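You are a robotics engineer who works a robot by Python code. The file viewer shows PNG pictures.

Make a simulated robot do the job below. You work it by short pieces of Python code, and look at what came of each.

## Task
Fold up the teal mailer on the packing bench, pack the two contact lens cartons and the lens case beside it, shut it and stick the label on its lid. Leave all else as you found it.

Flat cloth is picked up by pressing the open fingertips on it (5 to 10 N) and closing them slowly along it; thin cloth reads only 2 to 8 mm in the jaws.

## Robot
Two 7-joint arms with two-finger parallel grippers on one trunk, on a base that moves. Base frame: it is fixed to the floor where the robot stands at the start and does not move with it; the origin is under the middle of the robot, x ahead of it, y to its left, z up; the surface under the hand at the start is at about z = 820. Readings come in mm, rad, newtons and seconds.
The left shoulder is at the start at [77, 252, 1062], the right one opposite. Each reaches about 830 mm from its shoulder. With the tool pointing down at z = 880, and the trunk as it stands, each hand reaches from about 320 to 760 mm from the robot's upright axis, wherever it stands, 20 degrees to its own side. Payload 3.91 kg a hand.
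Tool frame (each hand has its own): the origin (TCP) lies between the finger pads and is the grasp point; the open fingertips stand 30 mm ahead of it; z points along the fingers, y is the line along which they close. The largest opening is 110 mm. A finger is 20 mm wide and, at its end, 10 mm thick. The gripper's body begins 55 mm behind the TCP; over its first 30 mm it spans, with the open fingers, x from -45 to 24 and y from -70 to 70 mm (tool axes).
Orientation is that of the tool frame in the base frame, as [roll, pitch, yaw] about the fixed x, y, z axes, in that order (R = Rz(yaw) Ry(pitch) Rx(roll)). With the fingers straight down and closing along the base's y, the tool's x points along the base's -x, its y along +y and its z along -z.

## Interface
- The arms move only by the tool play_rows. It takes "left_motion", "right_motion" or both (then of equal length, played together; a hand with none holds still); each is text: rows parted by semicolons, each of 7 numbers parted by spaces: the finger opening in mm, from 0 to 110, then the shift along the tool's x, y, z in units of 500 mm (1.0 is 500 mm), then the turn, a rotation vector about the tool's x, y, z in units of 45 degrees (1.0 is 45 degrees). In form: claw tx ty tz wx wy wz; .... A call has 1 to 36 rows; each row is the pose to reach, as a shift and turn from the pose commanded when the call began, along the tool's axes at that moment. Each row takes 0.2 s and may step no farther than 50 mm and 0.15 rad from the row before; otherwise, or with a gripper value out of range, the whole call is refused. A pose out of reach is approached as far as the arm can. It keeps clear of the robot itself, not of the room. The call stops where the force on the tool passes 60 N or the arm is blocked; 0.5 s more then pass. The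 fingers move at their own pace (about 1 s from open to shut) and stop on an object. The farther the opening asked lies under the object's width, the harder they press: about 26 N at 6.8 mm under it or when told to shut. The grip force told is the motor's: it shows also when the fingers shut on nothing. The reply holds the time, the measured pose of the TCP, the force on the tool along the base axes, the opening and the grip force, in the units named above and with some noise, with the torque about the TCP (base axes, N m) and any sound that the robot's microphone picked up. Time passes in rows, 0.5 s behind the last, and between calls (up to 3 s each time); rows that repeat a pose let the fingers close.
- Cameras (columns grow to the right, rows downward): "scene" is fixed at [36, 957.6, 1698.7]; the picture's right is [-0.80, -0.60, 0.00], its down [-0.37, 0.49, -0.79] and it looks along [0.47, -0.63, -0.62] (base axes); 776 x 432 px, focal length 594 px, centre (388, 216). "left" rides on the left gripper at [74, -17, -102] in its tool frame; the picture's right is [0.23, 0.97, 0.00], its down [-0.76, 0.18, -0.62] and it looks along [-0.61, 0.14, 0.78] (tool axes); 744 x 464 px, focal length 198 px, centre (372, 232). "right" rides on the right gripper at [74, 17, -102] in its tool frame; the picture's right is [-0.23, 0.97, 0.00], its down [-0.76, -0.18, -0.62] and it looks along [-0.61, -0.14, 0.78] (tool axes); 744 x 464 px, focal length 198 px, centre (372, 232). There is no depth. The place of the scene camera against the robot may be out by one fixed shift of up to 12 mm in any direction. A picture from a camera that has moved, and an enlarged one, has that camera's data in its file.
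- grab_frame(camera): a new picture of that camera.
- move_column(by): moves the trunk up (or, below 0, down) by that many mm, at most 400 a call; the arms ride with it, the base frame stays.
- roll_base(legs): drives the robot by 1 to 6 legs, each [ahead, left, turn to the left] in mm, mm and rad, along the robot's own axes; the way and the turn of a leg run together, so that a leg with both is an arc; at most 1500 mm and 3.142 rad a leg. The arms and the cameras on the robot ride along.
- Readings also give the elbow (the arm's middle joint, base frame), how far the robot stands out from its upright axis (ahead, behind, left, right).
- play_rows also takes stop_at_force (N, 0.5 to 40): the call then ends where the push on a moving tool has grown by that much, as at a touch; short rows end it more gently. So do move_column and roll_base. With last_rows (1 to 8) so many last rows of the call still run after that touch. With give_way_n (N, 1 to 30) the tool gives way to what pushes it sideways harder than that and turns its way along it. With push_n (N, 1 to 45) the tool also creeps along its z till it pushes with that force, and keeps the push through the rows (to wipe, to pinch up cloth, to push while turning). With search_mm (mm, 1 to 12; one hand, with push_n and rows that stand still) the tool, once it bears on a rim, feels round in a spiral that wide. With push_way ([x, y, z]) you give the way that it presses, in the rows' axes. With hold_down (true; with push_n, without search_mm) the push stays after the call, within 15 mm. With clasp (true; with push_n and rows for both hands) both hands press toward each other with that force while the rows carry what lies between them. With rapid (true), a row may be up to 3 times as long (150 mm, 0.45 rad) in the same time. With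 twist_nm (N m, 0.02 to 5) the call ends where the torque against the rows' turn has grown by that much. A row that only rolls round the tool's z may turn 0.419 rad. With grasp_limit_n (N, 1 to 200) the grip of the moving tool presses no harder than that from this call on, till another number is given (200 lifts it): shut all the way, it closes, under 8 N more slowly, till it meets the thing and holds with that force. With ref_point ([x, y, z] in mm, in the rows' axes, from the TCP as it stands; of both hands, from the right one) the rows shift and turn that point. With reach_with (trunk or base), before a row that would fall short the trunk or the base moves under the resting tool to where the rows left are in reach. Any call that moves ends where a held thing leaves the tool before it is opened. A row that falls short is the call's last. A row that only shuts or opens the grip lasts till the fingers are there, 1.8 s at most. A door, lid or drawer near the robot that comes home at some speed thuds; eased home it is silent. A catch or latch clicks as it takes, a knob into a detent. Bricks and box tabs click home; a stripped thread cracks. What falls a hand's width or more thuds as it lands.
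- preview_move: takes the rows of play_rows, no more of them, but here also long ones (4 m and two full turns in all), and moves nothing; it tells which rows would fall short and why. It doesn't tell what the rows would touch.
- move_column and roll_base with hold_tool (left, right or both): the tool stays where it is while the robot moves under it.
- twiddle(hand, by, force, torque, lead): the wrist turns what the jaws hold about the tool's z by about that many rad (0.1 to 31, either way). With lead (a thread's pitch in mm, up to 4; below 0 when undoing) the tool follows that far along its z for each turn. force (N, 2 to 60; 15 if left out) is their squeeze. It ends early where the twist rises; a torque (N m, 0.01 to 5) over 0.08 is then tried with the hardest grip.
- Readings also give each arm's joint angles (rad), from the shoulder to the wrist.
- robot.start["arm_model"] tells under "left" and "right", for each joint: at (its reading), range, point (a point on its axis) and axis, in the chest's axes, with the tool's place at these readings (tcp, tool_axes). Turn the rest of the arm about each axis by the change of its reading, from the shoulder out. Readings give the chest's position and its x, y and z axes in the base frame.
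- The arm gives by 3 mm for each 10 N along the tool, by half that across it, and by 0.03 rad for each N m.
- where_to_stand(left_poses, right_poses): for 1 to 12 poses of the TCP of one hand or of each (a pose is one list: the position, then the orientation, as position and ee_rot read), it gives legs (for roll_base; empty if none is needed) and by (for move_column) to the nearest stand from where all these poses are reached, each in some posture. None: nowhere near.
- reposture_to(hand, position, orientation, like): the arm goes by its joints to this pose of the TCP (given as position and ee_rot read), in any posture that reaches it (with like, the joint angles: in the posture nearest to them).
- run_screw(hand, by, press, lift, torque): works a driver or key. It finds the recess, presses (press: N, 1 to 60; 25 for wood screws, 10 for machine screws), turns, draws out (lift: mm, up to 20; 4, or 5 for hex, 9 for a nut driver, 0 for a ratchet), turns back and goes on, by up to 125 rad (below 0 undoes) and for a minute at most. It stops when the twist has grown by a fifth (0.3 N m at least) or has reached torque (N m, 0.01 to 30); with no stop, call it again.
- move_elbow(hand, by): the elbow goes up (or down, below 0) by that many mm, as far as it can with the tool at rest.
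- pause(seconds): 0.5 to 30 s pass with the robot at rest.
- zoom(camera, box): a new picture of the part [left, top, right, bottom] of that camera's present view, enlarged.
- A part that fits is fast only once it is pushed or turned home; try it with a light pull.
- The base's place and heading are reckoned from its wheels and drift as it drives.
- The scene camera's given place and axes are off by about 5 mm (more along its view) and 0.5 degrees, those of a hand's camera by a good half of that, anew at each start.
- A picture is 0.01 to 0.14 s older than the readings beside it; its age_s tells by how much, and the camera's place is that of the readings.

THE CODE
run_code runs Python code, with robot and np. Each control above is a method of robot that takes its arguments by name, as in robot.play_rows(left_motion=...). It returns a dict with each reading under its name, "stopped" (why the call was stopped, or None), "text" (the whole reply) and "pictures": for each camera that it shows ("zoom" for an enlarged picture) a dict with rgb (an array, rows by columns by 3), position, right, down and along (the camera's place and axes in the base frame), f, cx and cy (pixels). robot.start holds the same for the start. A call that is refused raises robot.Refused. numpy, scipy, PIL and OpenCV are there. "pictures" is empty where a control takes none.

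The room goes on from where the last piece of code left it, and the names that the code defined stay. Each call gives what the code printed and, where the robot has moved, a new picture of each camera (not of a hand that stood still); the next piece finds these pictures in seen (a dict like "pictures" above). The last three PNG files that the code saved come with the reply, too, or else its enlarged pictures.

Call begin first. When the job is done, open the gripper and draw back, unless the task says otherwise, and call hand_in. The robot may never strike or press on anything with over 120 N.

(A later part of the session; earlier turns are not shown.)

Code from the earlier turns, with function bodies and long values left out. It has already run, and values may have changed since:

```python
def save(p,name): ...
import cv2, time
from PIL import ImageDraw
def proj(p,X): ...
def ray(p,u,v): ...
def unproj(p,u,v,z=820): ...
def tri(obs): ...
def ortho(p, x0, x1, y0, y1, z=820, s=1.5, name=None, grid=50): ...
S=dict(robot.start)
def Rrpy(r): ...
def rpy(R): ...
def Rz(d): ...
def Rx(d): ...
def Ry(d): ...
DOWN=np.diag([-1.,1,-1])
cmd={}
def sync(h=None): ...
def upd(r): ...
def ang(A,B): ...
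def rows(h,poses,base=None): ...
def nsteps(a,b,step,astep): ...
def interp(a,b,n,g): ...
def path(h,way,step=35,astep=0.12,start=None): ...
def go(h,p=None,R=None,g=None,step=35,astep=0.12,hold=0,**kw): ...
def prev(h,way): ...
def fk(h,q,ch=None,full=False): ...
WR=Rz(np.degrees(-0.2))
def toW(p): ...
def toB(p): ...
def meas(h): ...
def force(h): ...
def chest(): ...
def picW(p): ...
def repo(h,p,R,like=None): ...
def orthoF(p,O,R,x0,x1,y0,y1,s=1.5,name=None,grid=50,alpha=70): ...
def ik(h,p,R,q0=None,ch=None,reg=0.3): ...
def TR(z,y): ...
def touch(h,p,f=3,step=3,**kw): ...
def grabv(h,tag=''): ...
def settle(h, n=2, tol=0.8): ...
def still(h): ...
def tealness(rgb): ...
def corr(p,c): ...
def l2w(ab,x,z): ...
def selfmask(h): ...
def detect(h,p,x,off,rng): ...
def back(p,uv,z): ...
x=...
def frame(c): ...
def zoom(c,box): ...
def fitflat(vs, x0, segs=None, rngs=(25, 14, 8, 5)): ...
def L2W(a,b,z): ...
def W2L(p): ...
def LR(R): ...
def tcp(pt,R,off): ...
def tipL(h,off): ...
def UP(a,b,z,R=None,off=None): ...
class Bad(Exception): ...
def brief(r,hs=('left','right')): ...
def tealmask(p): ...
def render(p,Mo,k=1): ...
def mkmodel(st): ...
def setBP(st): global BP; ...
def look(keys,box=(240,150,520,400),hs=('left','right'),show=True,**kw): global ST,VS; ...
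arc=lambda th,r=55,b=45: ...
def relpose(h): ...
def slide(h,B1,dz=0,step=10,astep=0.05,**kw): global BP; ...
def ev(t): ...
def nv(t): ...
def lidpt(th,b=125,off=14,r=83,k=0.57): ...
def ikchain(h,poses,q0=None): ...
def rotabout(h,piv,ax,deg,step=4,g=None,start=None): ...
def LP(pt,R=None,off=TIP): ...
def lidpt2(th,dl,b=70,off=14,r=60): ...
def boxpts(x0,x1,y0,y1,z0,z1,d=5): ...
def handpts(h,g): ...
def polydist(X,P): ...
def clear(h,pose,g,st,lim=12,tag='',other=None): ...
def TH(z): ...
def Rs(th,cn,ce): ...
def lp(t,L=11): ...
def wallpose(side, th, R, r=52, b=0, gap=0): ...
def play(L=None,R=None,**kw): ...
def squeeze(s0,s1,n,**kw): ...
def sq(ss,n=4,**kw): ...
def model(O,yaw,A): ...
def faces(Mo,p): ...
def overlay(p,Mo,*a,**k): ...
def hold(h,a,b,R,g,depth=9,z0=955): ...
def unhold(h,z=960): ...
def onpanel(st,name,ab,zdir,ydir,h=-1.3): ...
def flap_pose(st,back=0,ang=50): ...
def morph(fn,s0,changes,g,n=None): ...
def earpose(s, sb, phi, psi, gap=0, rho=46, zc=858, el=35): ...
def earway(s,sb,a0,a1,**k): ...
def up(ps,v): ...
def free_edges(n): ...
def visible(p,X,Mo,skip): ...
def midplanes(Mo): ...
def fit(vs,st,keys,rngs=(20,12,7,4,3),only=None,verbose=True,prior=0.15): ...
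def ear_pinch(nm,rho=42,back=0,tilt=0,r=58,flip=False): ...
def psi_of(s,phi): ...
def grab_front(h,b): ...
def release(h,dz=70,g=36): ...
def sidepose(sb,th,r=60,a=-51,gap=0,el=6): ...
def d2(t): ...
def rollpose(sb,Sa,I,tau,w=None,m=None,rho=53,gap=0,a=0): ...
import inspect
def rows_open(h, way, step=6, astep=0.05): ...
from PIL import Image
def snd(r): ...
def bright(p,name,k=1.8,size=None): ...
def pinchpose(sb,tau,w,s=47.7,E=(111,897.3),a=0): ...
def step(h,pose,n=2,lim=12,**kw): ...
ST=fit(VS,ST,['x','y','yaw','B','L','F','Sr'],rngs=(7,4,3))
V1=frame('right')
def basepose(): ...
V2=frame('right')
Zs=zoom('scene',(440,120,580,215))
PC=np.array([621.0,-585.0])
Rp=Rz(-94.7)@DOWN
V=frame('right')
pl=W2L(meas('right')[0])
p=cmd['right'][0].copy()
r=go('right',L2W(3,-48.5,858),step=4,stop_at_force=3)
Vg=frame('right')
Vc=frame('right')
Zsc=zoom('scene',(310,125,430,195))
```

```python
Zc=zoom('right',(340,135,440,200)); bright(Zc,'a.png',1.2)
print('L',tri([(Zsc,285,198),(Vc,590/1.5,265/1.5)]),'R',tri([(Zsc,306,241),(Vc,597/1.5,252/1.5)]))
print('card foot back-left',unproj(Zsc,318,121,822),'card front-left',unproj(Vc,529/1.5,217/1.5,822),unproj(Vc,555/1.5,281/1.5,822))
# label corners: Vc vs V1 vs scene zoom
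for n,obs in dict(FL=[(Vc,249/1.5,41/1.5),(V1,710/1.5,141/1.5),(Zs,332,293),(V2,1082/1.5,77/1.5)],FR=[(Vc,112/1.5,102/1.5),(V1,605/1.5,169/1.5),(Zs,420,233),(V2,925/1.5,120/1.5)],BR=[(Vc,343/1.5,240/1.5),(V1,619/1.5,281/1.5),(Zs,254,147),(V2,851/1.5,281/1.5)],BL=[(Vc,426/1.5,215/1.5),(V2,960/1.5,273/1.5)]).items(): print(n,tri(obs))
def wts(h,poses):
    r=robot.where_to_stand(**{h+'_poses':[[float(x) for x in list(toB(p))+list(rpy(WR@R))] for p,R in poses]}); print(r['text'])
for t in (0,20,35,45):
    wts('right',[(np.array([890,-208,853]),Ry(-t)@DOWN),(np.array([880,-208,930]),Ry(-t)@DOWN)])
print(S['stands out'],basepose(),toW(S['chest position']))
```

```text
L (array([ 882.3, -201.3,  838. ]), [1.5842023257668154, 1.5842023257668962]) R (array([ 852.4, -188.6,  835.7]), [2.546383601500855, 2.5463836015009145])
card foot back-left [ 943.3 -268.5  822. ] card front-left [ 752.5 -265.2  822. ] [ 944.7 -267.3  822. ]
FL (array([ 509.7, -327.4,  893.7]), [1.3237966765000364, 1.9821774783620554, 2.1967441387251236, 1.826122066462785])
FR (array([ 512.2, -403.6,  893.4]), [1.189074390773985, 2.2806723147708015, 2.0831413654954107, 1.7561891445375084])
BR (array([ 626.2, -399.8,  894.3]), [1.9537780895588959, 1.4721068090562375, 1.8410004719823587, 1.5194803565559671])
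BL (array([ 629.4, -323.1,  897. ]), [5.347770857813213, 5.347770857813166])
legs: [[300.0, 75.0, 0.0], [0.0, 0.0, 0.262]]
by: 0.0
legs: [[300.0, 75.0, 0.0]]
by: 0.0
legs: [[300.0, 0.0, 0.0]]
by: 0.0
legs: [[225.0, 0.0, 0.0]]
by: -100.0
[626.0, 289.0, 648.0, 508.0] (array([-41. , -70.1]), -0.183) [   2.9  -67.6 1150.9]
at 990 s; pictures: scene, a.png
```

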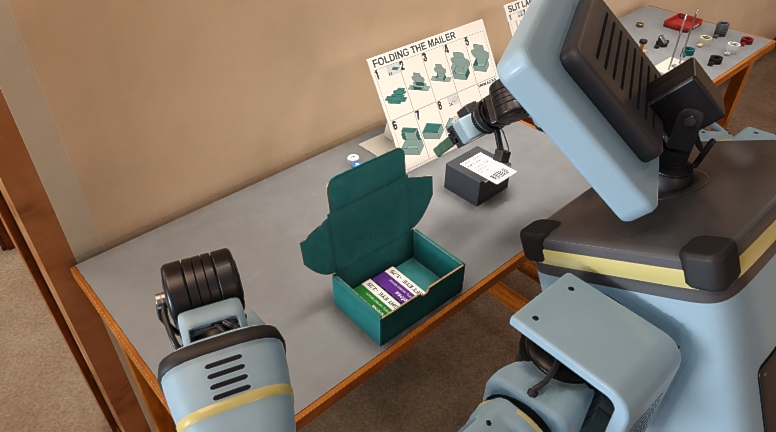

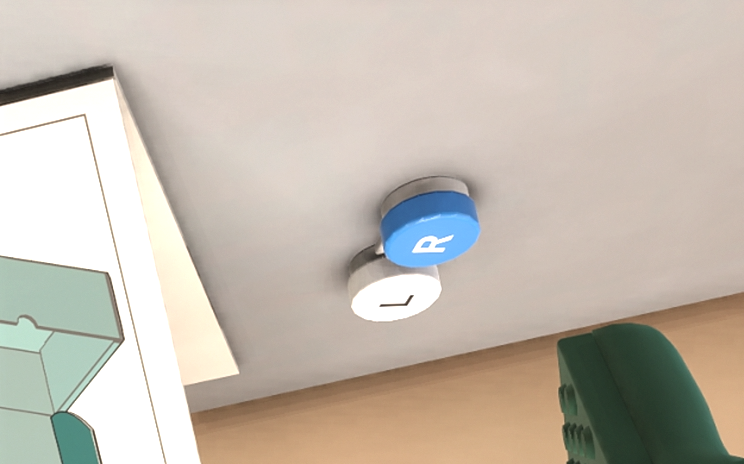

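```python
go('right',(430,-260,1030),DOWN,step=30,quiet=True)
print(meas('left')[0],S['left_joint angles'])
go('left',(250,480,1050),Rz(-100)@DOWN,100,step=30,quiet=True); settle('left')
Vb=frame('left'); bright(Vb,'a.png',1.1,(1116,696))
go('left',(250,480,1050),Rz(-100)@Ry(-30)@DOWN,100,step=30,quiet=True); settle('left')
Vb2=frame('left'); bright(Vb2,'b.png',1.1,(1116,696))
print(S['stands out'])
```

```text
[ 279.6  459.5 1069.7] [2.037, 1.709, -1.21, 1.997, 1.731, -1.908, 0.304]
[516.0, 290.0, 706.0, 532.0]
at 998 s; pictures: scene, right, left, a.png, b.png
```

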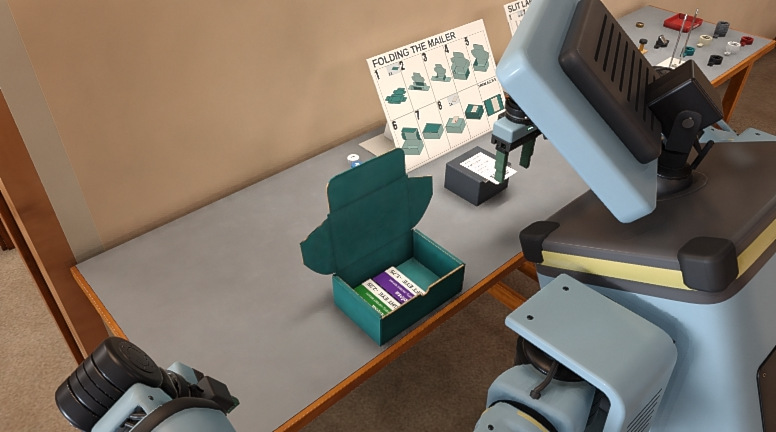

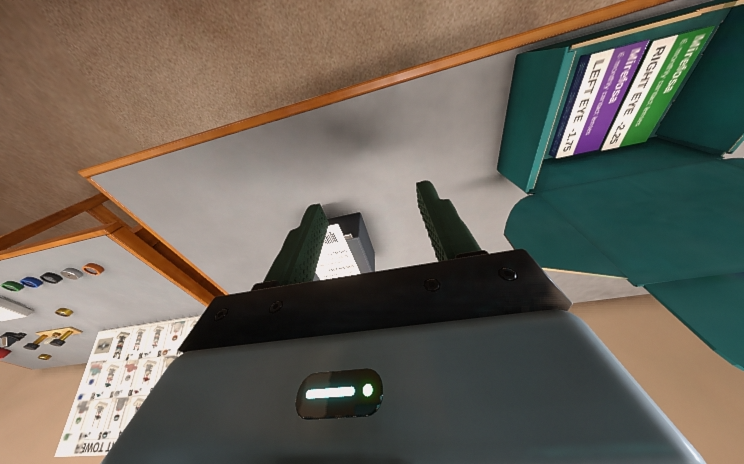

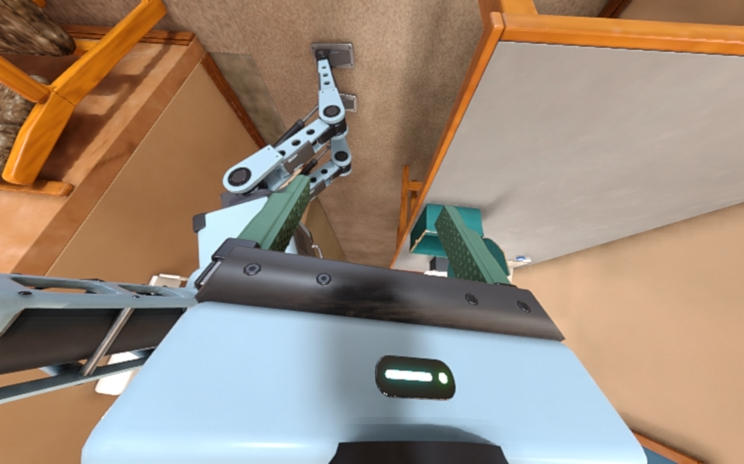

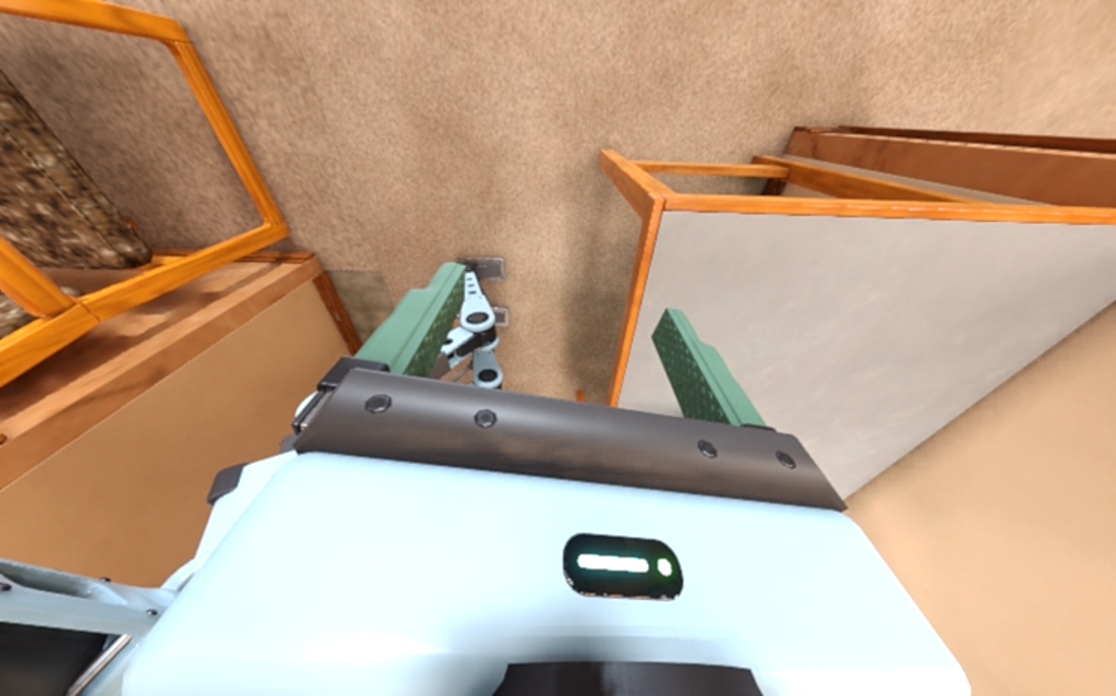

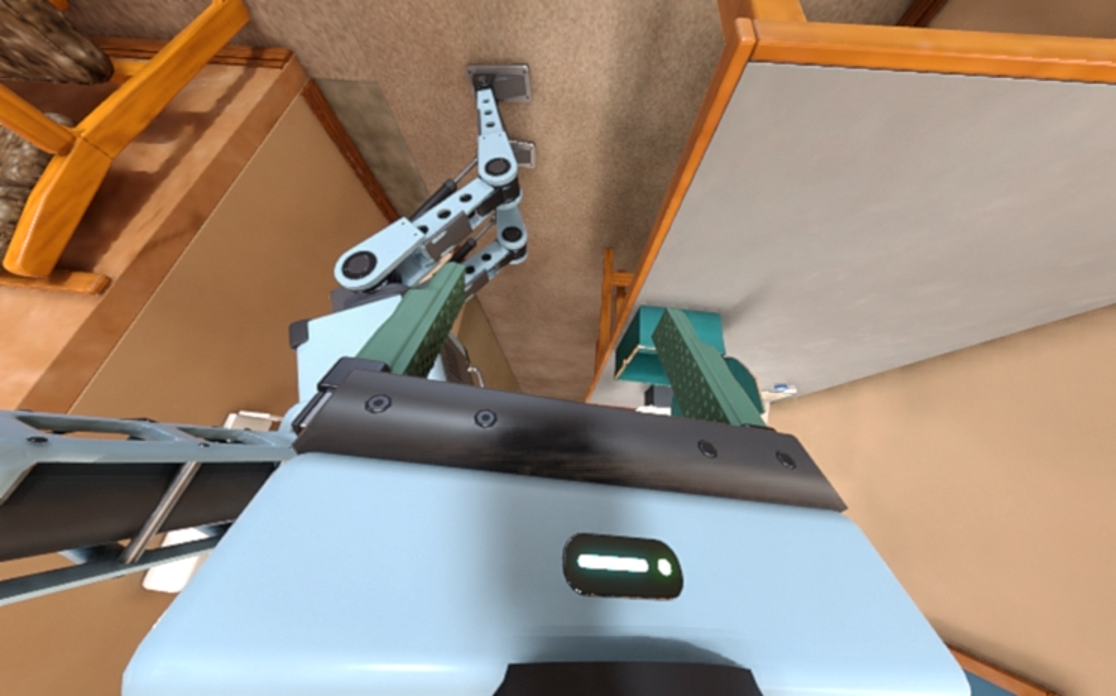

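```python
go('left',(250,420,1000),Rz(-110)@Ry(-70)@DOWN,100,step=30,quiet=True); settle('left')
Vb3=frame('left')
def sideview(p,y,name,x0=-350,x1=550,z0=0,z1=1400,s=0.6):
    H=int((z1-z0)*s);W=int((x1-x0)*s)
    xs=x0+(np.arange(W)+.5)/s; zs=z1-(np.arange(H)+.5)/s
    X=np.stack([np.repeat(xs[None],H,0),np.full((H,W),y),np.repeat(zs[:,None],W,1)],-1)
    uv,zz=proj(p,X); uv[zz<=0]=-10
    im=cv2.remap(np.asarray(p['rgb']).astype('uint8'),(uv[...,0]-.5).astype('float32'),(uv[...,1]-.5).astype('float32'),cv2.INTER_CUBIC)
    I=Image.fromarray(im);d=ImageDraw.Draw(I,'RGBA')
    for x in range(-300,x1,100): d.line([((x-x0)*s,0),((x-x0)*s,H)],fill=(255,255,0,90)); d.text(((x-x0)*s+2,2),str(x),fill=(255,0,0,255))
    for z in range(z0,z1,100): d.line([(0,(z1-z)*s),(W,(z1-z)*s)],fill=(255,255,0,90)); d.text((2,(z1-z)*s),str(z),fill=(255,0,0,255))
    I.save(name)
sideview(Vb3,-70,'a.png'); sideview(Vb2,40,'b.png')
```

```text
at 1000 s; pictures: scene, left, a.png, b.png
```

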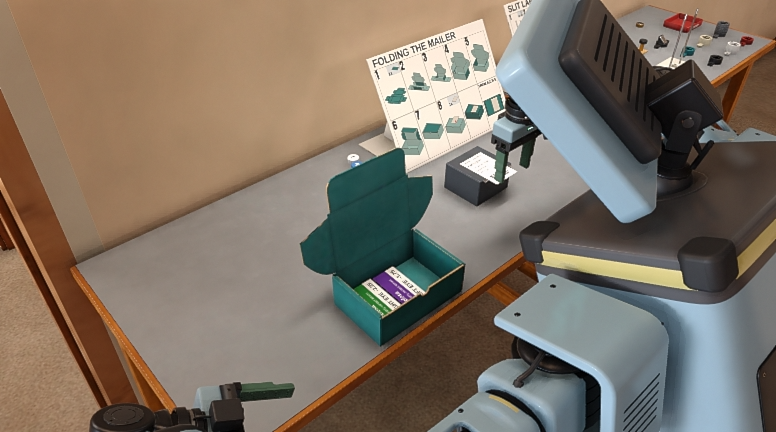

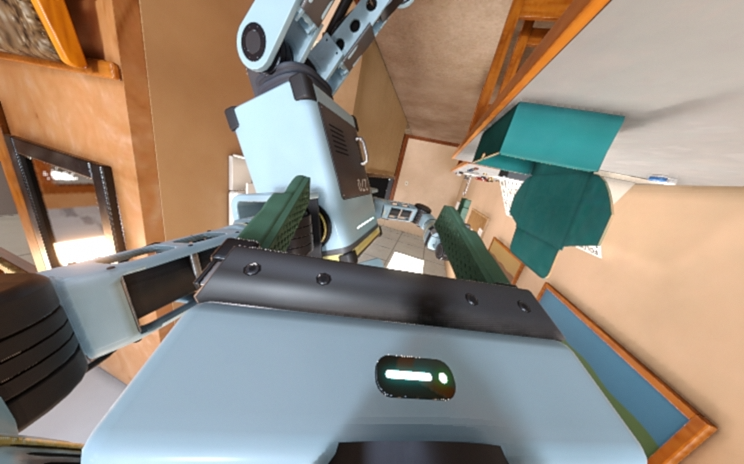

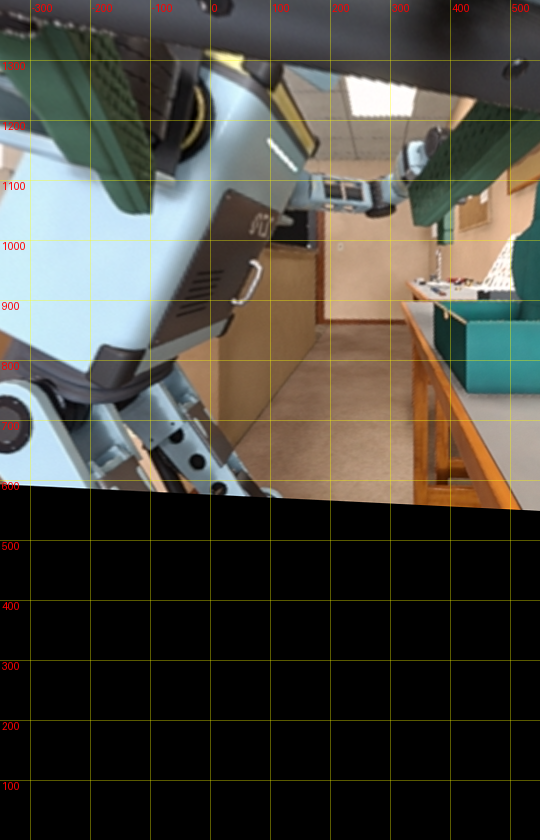

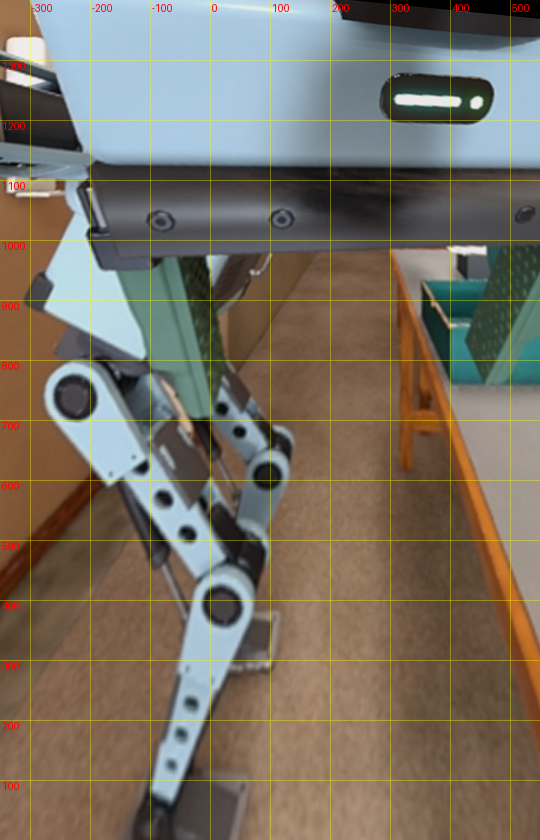

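```python
go('left',(200,480,1060),Rz(-30)@DOWN,60,step=30,quiet=True)
go('right',(350,-280,1050),DOWN,56,step=30,quiet=True)
r=upd(robot.roll_base(legs=[[205,5,0]])); sync(); print(basepose(),S['stopped'],S['stands out'],toW(S['chest position']),meas('right')[0])
CC=np.array([867.3,-195.0]); yawc=-23
Rc=Rz(yawc)@Ry(-28)@DOWN
ikchain('right',[(np.array([700,-190,1000]),Rc),(np.r_[CC-[25,-10],920],Rc),(np.r_[CC-[10,-4],853],Rc)],S['right_joint angles'])
print('card top-left',tri([(Vc,565/1.5,380/1.5),(Vc,565/1.5,380.1/1.5)]) if False else '')
Vs=frame('scene'); print(unproj(Vs,420,168,822))
```

```text
(array([166.8, -63. ]), -0.184) None [432.0, 289.0, 629.0, 571.0] [ 211.8  -61.7 1153.2] [ 557.6 -272.9 1047. ]
[2.05, 0.54, -1.53, 1.92, 1.13, -1.72, 1.76] err 0.0 elbow [ 537.3 -452.8 1152.6] wrist [ 617.9 -155.2 1167.8]
[1.94, 0.32, -1.6, 1.25, 1.03, -1.4, 1.42] err 0.0 elbow [ 559.3 -383.  1115. ] wrist [ 760.2 -150.2 1087.8]
[1.84, 0.27, -1.64, 1.1, 0.97, -1.26, 1.39] err 0.0 elbow [ 557.6 -366.6 1081.3] wrist [ 775.2 -156.2 1020.8]
card top-left 
Traceback (most recent call last):
  File "code123", line 8, in <module>
    Vs=frame('scene'); print(unproj(Vs,420,168,822))
  File "code14", line 3, in frame
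    def frame(c): return corr(picW(robot.grab_frame(camera=c)['pictures'][c]),CC[c])
                                                                              ~~^^^
IndexError: only integers, slices (`:`), ellipsis (`...`), numpy.newaxis (`None`) and integer or boolean arrays are valid indices
at 1007 s; pictures: scene, right, left
```

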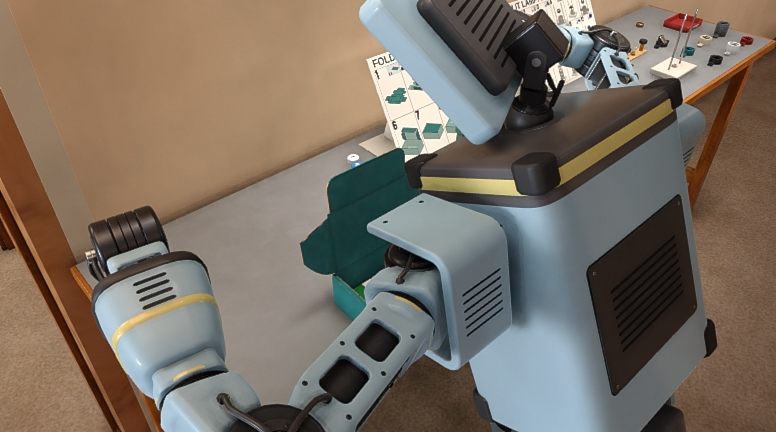

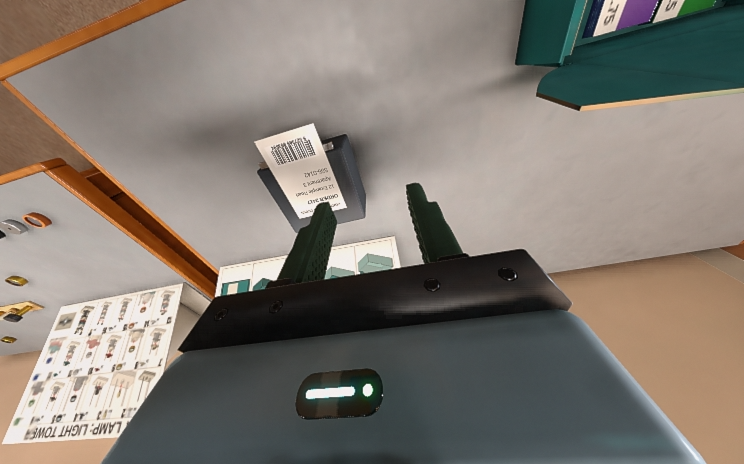

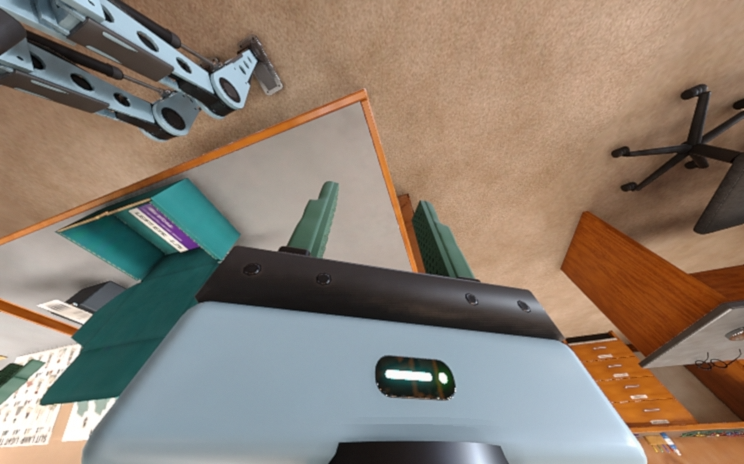

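```python
CASE=np.array(CC); 
import linecache,re,types
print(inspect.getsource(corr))
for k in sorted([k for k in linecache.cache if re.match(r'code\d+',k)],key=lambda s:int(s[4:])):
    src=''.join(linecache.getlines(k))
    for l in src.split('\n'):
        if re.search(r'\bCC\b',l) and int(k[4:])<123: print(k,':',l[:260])
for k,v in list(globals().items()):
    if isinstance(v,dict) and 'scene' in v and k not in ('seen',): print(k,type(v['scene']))
used=set()
for k,v in list(globals().items()):
    if isinstance(v,types.FunctionType): used|=set(v.__code__.co_names)
print([n for n in ['W_','PC','GC','Z1','V1','V2','Rg','Rp','Rh','Rc','a0','V','ok','q','P','way','Vs','Vc','Zs','Zc','Vg','Vb','p','R','r','Z2','Z3','V3','p0','g1','g2','ims'] if n in used])
```

```text
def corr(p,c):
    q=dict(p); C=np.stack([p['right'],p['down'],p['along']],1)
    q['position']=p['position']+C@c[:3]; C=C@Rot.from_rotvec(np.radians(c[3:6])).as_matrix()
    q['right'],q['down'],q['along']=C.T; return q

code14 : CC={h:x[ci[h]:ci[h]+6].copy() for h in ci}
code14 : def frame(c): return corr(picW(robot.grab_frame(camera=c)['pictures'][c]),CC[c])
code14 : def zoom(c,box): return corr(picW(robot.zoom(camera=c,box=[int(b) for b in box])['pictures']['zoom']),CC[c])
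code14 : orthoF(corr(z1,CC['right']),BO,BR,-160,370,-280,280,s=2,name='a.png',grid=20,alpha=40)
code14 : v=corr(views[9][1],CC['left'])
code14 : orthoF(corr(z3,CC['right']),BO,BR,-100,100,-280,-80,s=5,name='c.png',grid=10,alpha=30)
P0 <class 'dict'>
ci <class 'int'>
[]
at 1007 s; pictures: none, as the robot has not moved
```

```python
CC={h:x[i:i+6].copy() for h,i in {'left':3,'right':9,'scene':15}.items()}; CC_BAK={k:v.copy() for k,v in CC.items()}
print({k:np.round(v,2).tolist() for k,v in CC.items()})
t_=frame('scene'); print(t_['position']-Zsc['position'],np.abs(t_['along']-Zsc['along']).max())
go('right',(690,-240,1030),Rz(-10)@Ry(-10)@DOWN,56,step=25,quiet=True)
go('right',(760,-185,980),Rz(-20)@Ry(-24)@DOWN,56,step=20,quiet=True); settle('right')
Vc2=frame('right'); Zc2=zoom('right',(320,110,450,200))
go('right',np.r_[CASE-[32,-13],915],Rc,56,step=12,stop_at_force=5); settle('right')
Vc3=frame('right'); Zc3=zoom('right',(300,110,450,215))
ims=[ortho(p,820,920,-250,-150,z=837,s=5,grid=10) for p in (Zc2,Zc3)]
W_=Image.new('RGB',(1000,500)); [W_.paste(im,(500*i,0)) for i,im in enumerate(ims)]; W_.save('a.png'); bright(Zc3,'b.png',1.1)
```

```text
{'left': [-4.83, -2.26, -0.48, -0.28, 0.07, 0.24], 'right': [2.22, -2.5, 1.46, 0.02, 0.2, 0.01], 'scene': [8.43, 1.86, 9.18, -0.46, 0.23, -0.24]}
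[0. 0. 0.] 0.0
t=1016 stop=None
  right p=[ 833.1 -180.5  914.3] F=[ 0.7  0.1 -0.2] open=55.7 gf=0.1 dp=[-2.2  1.5 -0.7] da=0.3
at 1017 s; pictures: scene, right, a.png, b.png
```

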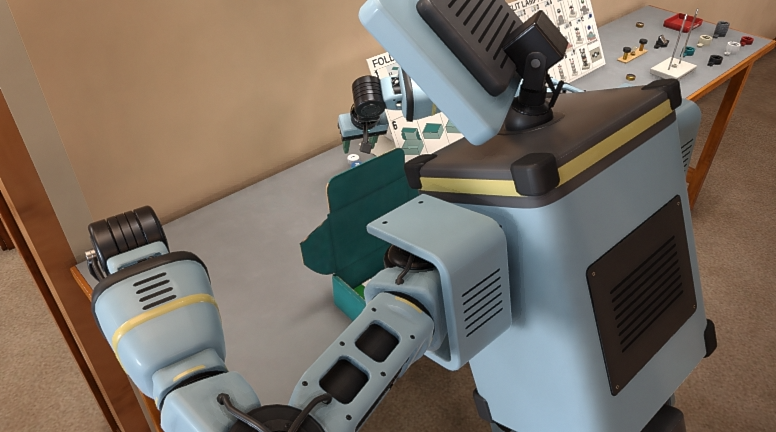

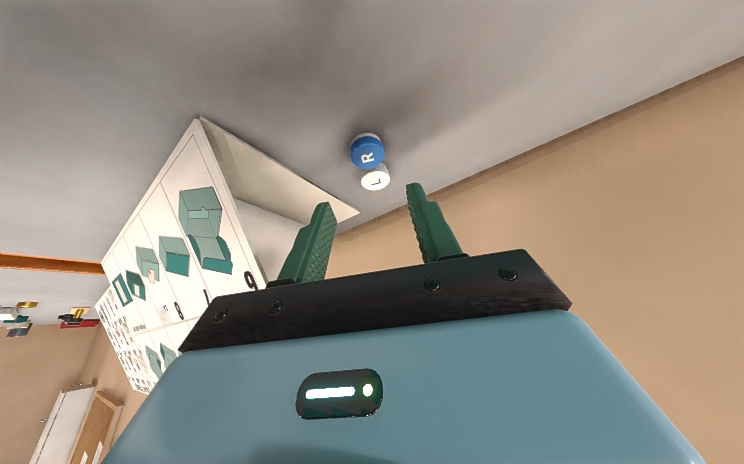

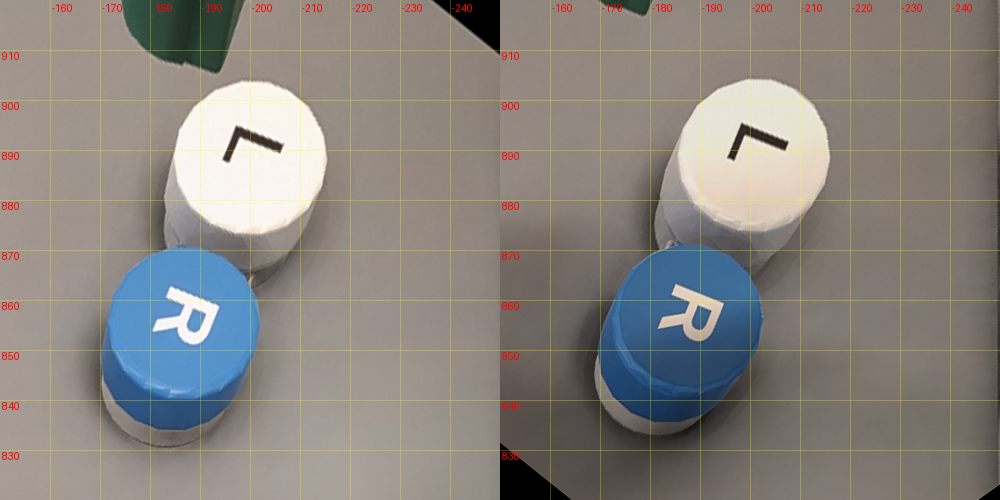

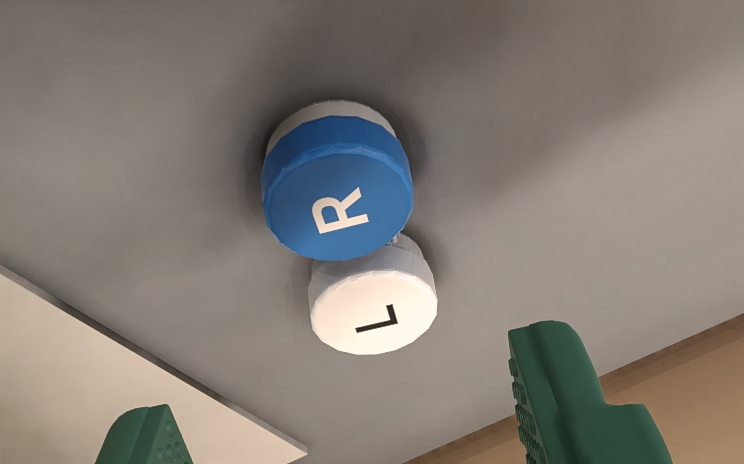

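```python
CASE=np.array([870.7,-193.0]); Rc=Rz(-22)@Ry(-28)@DOWN; hd=np.array([np.cos(np.radians(22)),-np.sin(np.radians(22))])
pc=np.r_[CASE-10.7*hd,853.8]
go('right',pc+np.r_[-6*hd,30],Rc,48,step=10,stop_at_force=5,quiet=True); settle('right')
r=go('right',pc,step=5,stop_at_force=4); print(r['stopped'],meas('right')[0]-pc)
r=go('right',g=0,hold=3,grasp_limit_n=12)
bright(zoom('right',(300,130,450,260)),'a.png',1.1)
if 22<S['right_opening']<34:
    go('right',pc+[0,0,20],step=6,quiet=True); go('right',pc+np.r_[-50*hd,90],step=15)
```

```text
t=1022 stop=None
  right p=[ 860.6 -189.6  856.7] F=[ 0.7 -0.2 -0.4] open=47.7 gf=0.1 dp=[-0.2 -0.6  2.9] da=0.5
None [-0.2 -0.6  2.9]
t=1024 stop=None
  right p=[ 860.5 -189.3  856.6] F=[ 0.5 -0.5  0.2] open=28.4 gf=10.2 dp=[-0.3 -0.3  2.8] da=0.5
t=1027 stop=None
  right p=[ 815.4 -173.3  946.6] F=[ 0.4 -0.2  0. ] open=28.4 gf=9.9 dp=[ 1.  -3.   2.8] da=0.5
at 1027 s; pictures: scene, right, a.png
```

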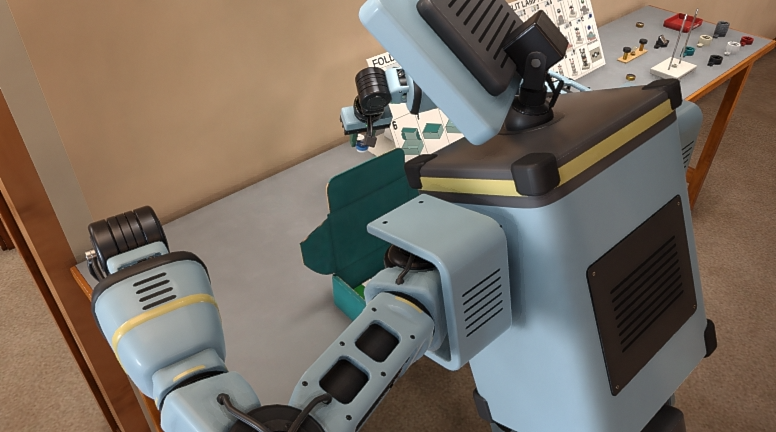

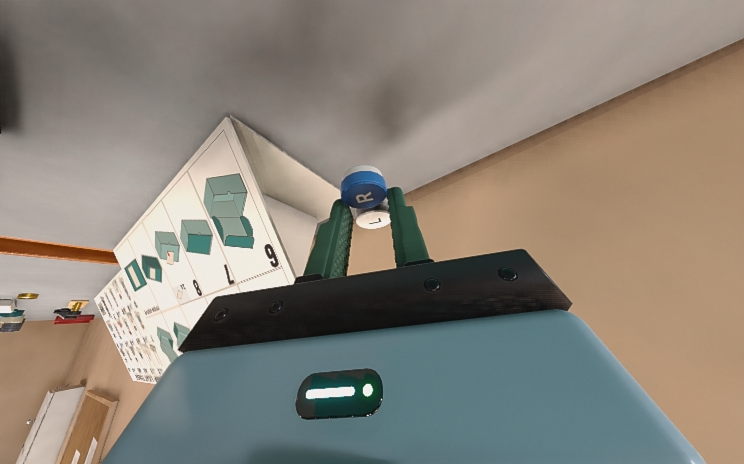

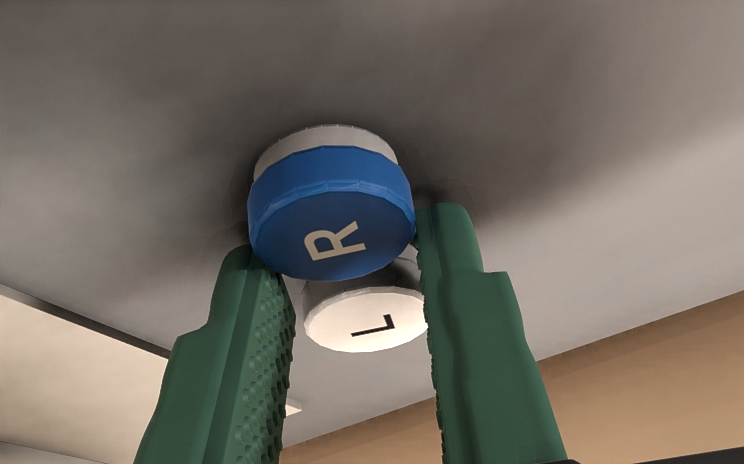

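```python
Rc0=Ry(-28)@DOWN
go('right',(720,-215,1000),Rz(-10)@Ry(-28)@DOWN,step=20,quiet=True)
go('right',(700,-250,1000),Rc0,step=20,quiet=True)
r=upd(robot.roll_base(legs=[[-240,20,0]])); sync(); print(basepose(),S['stopped'],S['right_opening'],meas('right')[0])
go('right',(440,-215,900),Rc0,step=20,quiet=True); settle('right')
r=go('right',(440,-215,852),step=5,stop_at_force=3); print(r['stopped'],meas('right')[0])
assert meas('right')[0][2]<860
go('right',g=46,hold=3,quiet=True)
go('right',cmd['right'][0]+[-10,0,45],step=10,quiet=True)
go('right',(450,-215,905),DOWN,step=10,quiet=True); settle('right')
Zc4=zoom('right',(300,110,450,215)); ortho(Zc4,400,500,-265,-165,z=839,s=6,grid=10,name='a.png')
```

```text
(array([-74.5, -49.3]), -0.184) None 28.4 [ 461.8 -235.4 1001.3]
t=1037 stop=TOUCH stopped in row 10 (right hand): 
  right p=[ 440.6 -216.9  856.6] F=[ 0.2 -0.1 -0.2] open=28.4 gf=10.1 dp=[ 0.6 -1.9 -0.2] da=0.2
stopped in row 10 (right hand): the force on the tool changed by as much as was asked; the commanded pose now lies on the row's line, as far along as the tool got [ 440.6 -216.9  856.6]
at 1042 s; pictures: scene, right, left, a.png
```

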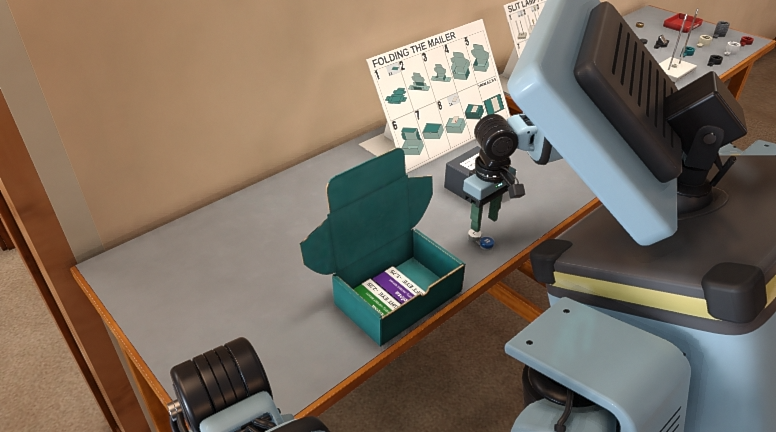

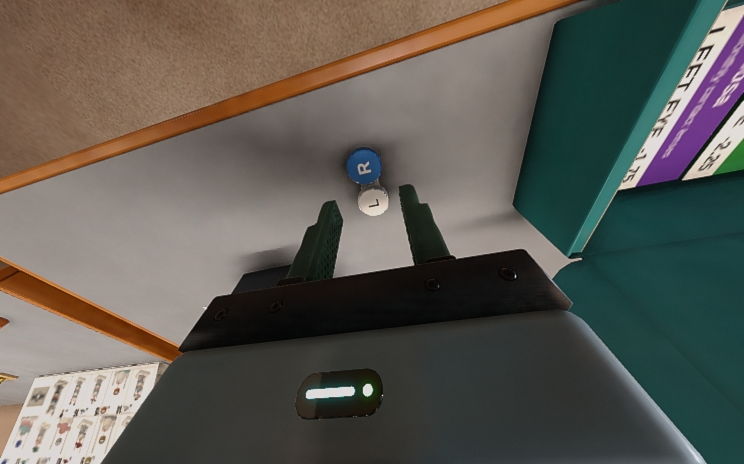

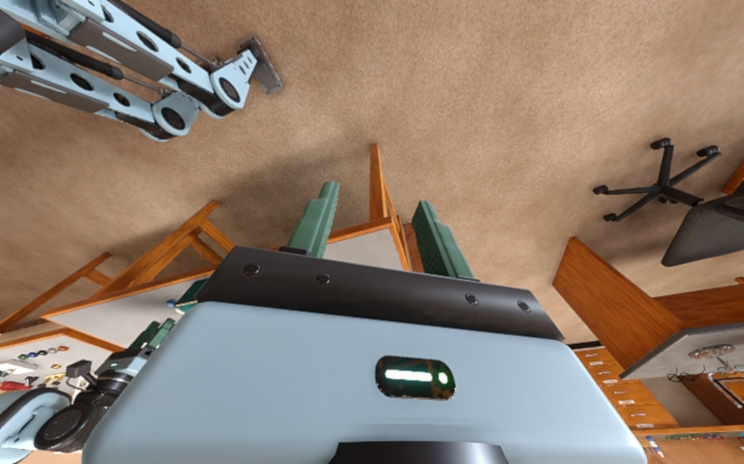

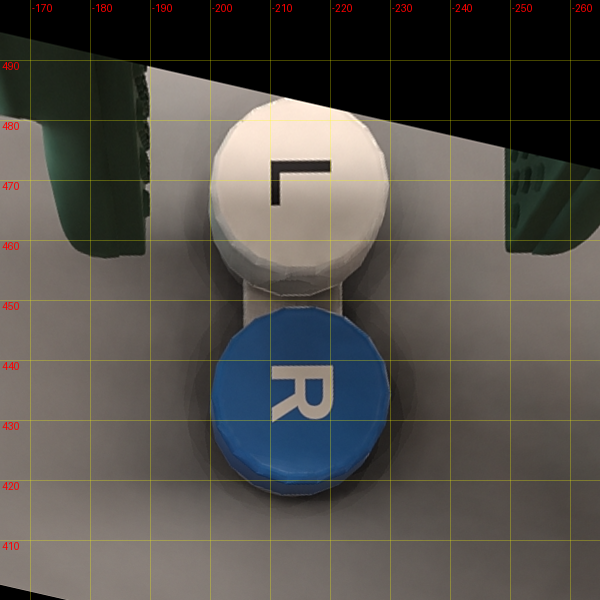

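```python
r=go('right',(451.5,-215,853.5),DOWN,step=6,stop_at_force=4); print(r['stopped'])
r=go('right',g=0,hold=3,grasp_limit_n=10); zg=meas('right')[0][2]
assert 22<S['right_opening']<33
go('right',(451.5,-215,880),step=8,quiet=True); go('right',(440,-205,985),step=20,quiet=True); settle('right')
look(['x','y','yaw'],box=None,hs=('right',),rngs=(10,7,4,3),show=False)
go('right',L2W(5,-66,965),LR(DOWN),step=20,quiet=True); settle('right')
V=frame('right'); overlay(V,mkmodel(ST),'a.png',k=1.5); ortho(V,360,530,-100,130,z=840.6,s=4,name='b.png',grid=10);ortho(V,360,530,-100,130,z=898,s=4,name='c.png',grid=10)
```

```text
t=1045 stop=None
  right p=[ 449.1 -214.3  853.8] F=[-0.2 -0.   0.5] open=45.6 gf=0.0 dp=[-2.4  0.7  0.3] da=0.2
None
t=1047 stop=None
  right p=[ 449.2 -214.4  854. ] F=[-0.1 -0.5 -1.2] open=29.1 gf=8.8 dp=[-2.3  0.6  0.5] da=0.2
x=447.6(0.3) y=34.8(0.3) yaw=-0.2(0.2) n=102 ridge=13 med=0.74
at 1055 s; pictures: scene, right, a.png, b.png, c.png
```

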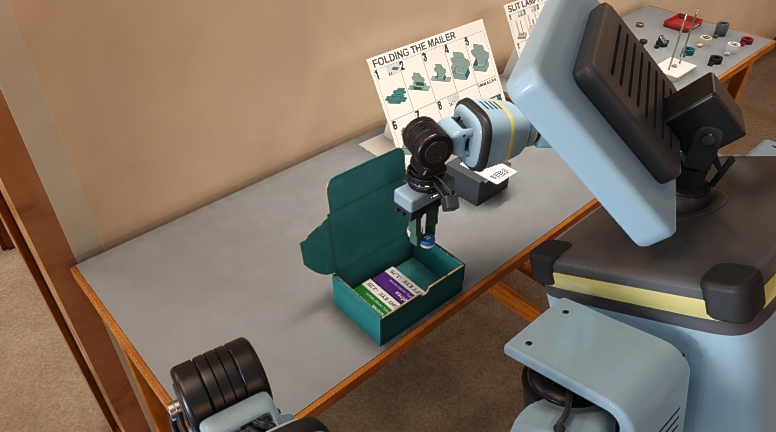

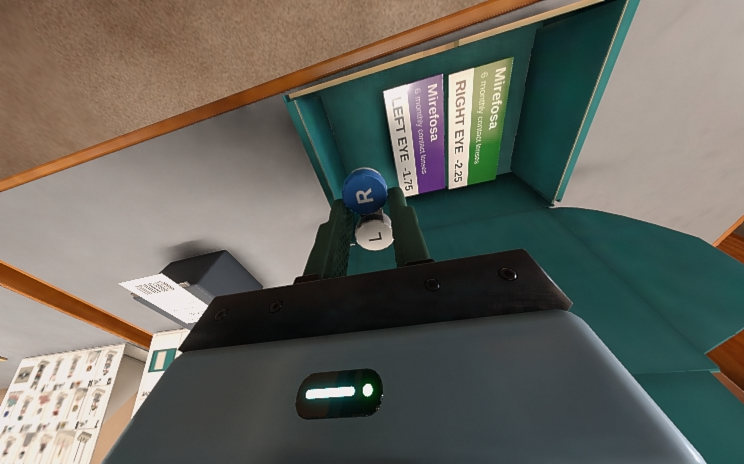

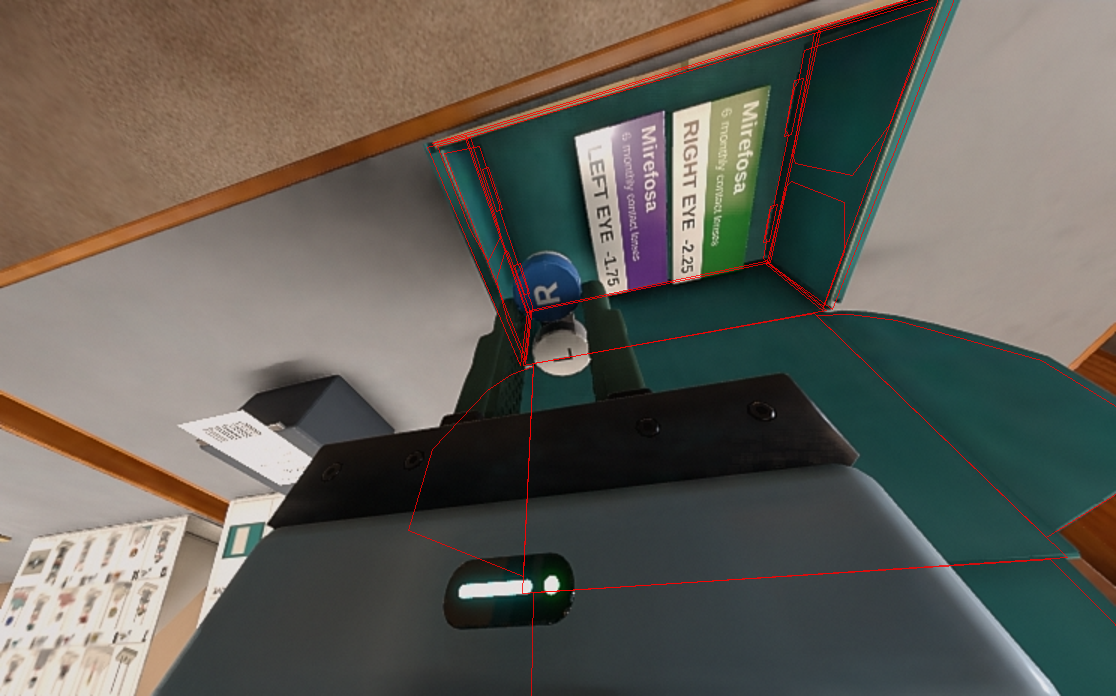

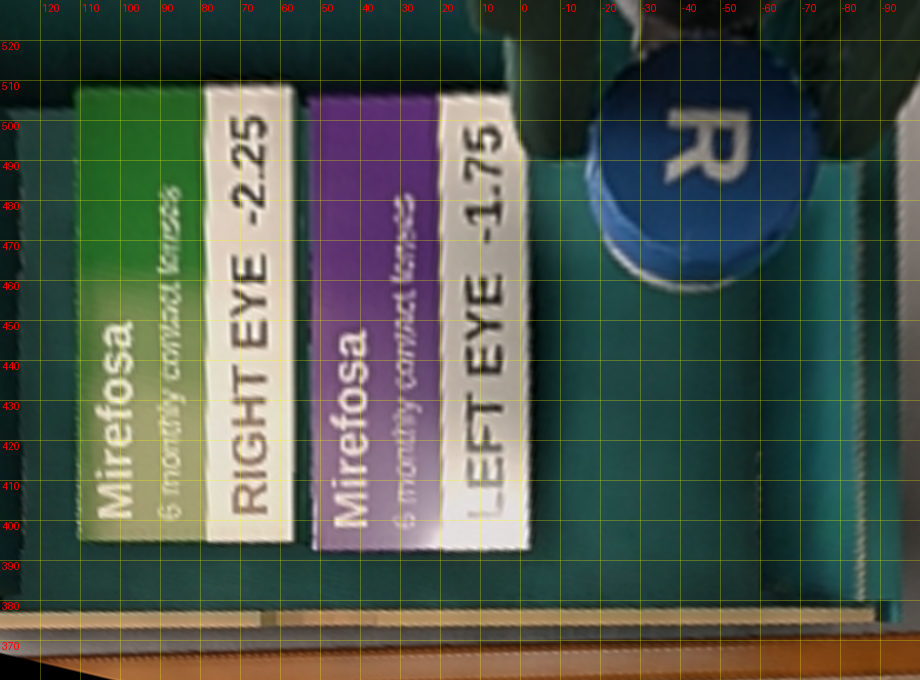

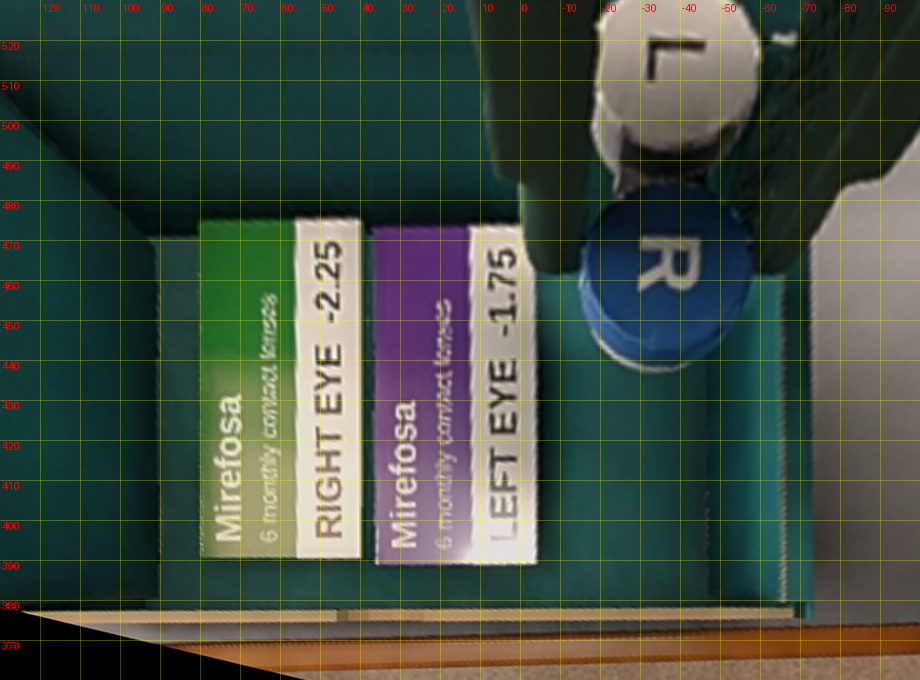

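```python
go('right',(455,-31.5,935),DOWN,step=10,quiet=True); settle('right')
r=go('right',(455,-31.5,885),step=6,stop_at_force=3,quiet=True); print(r['stopped'],meas('right')[0]); assert not r['stopped']; settle('right')
r=go('right',(455,-31.5,852),step=4,stop_at_force=3); print(r['stopped'],meas('right')[0],zg)
assert meas('right')[0][2]<860
go('right',g=33.5,hold=3,quiet=True); print(S['right_opening'],force('right'))
p=cmd['right'][0].copy(); go('right',p+[0,0,30],step=6,quiet=True); go('right',p+[0,0,80],step=12,quiet=True)
go('right',L2W(-15,-40,1000),LR(DOWN),70,step=20,quiet=True); settle('right')
V=frame('right'); ortho(V,360,530,-100,160,z=840.6,s=4,name='a.png',grid=0)
```

```text
None [453.3 -32.3 884.9]
t=1063 stop=TOUCH stopped in row 9 (right hand): t
  right p=[455.1 -28.8 856.8] F=[-0.2  0.1 -0.6] open=29.1 gf=8.1 dp=[0.1 2.7 0. ] da=0.3
stopped in row 9 (right hand): the force on the tool changed by as much as was asked; the commanded pose now lies on the row's line, as far along as the tool got [455.1 -28.8 856.8] 853.9999999999999
33.3 [0.  0.9 0.3]
at 1069 s; pictures: scene, right, a.png
```

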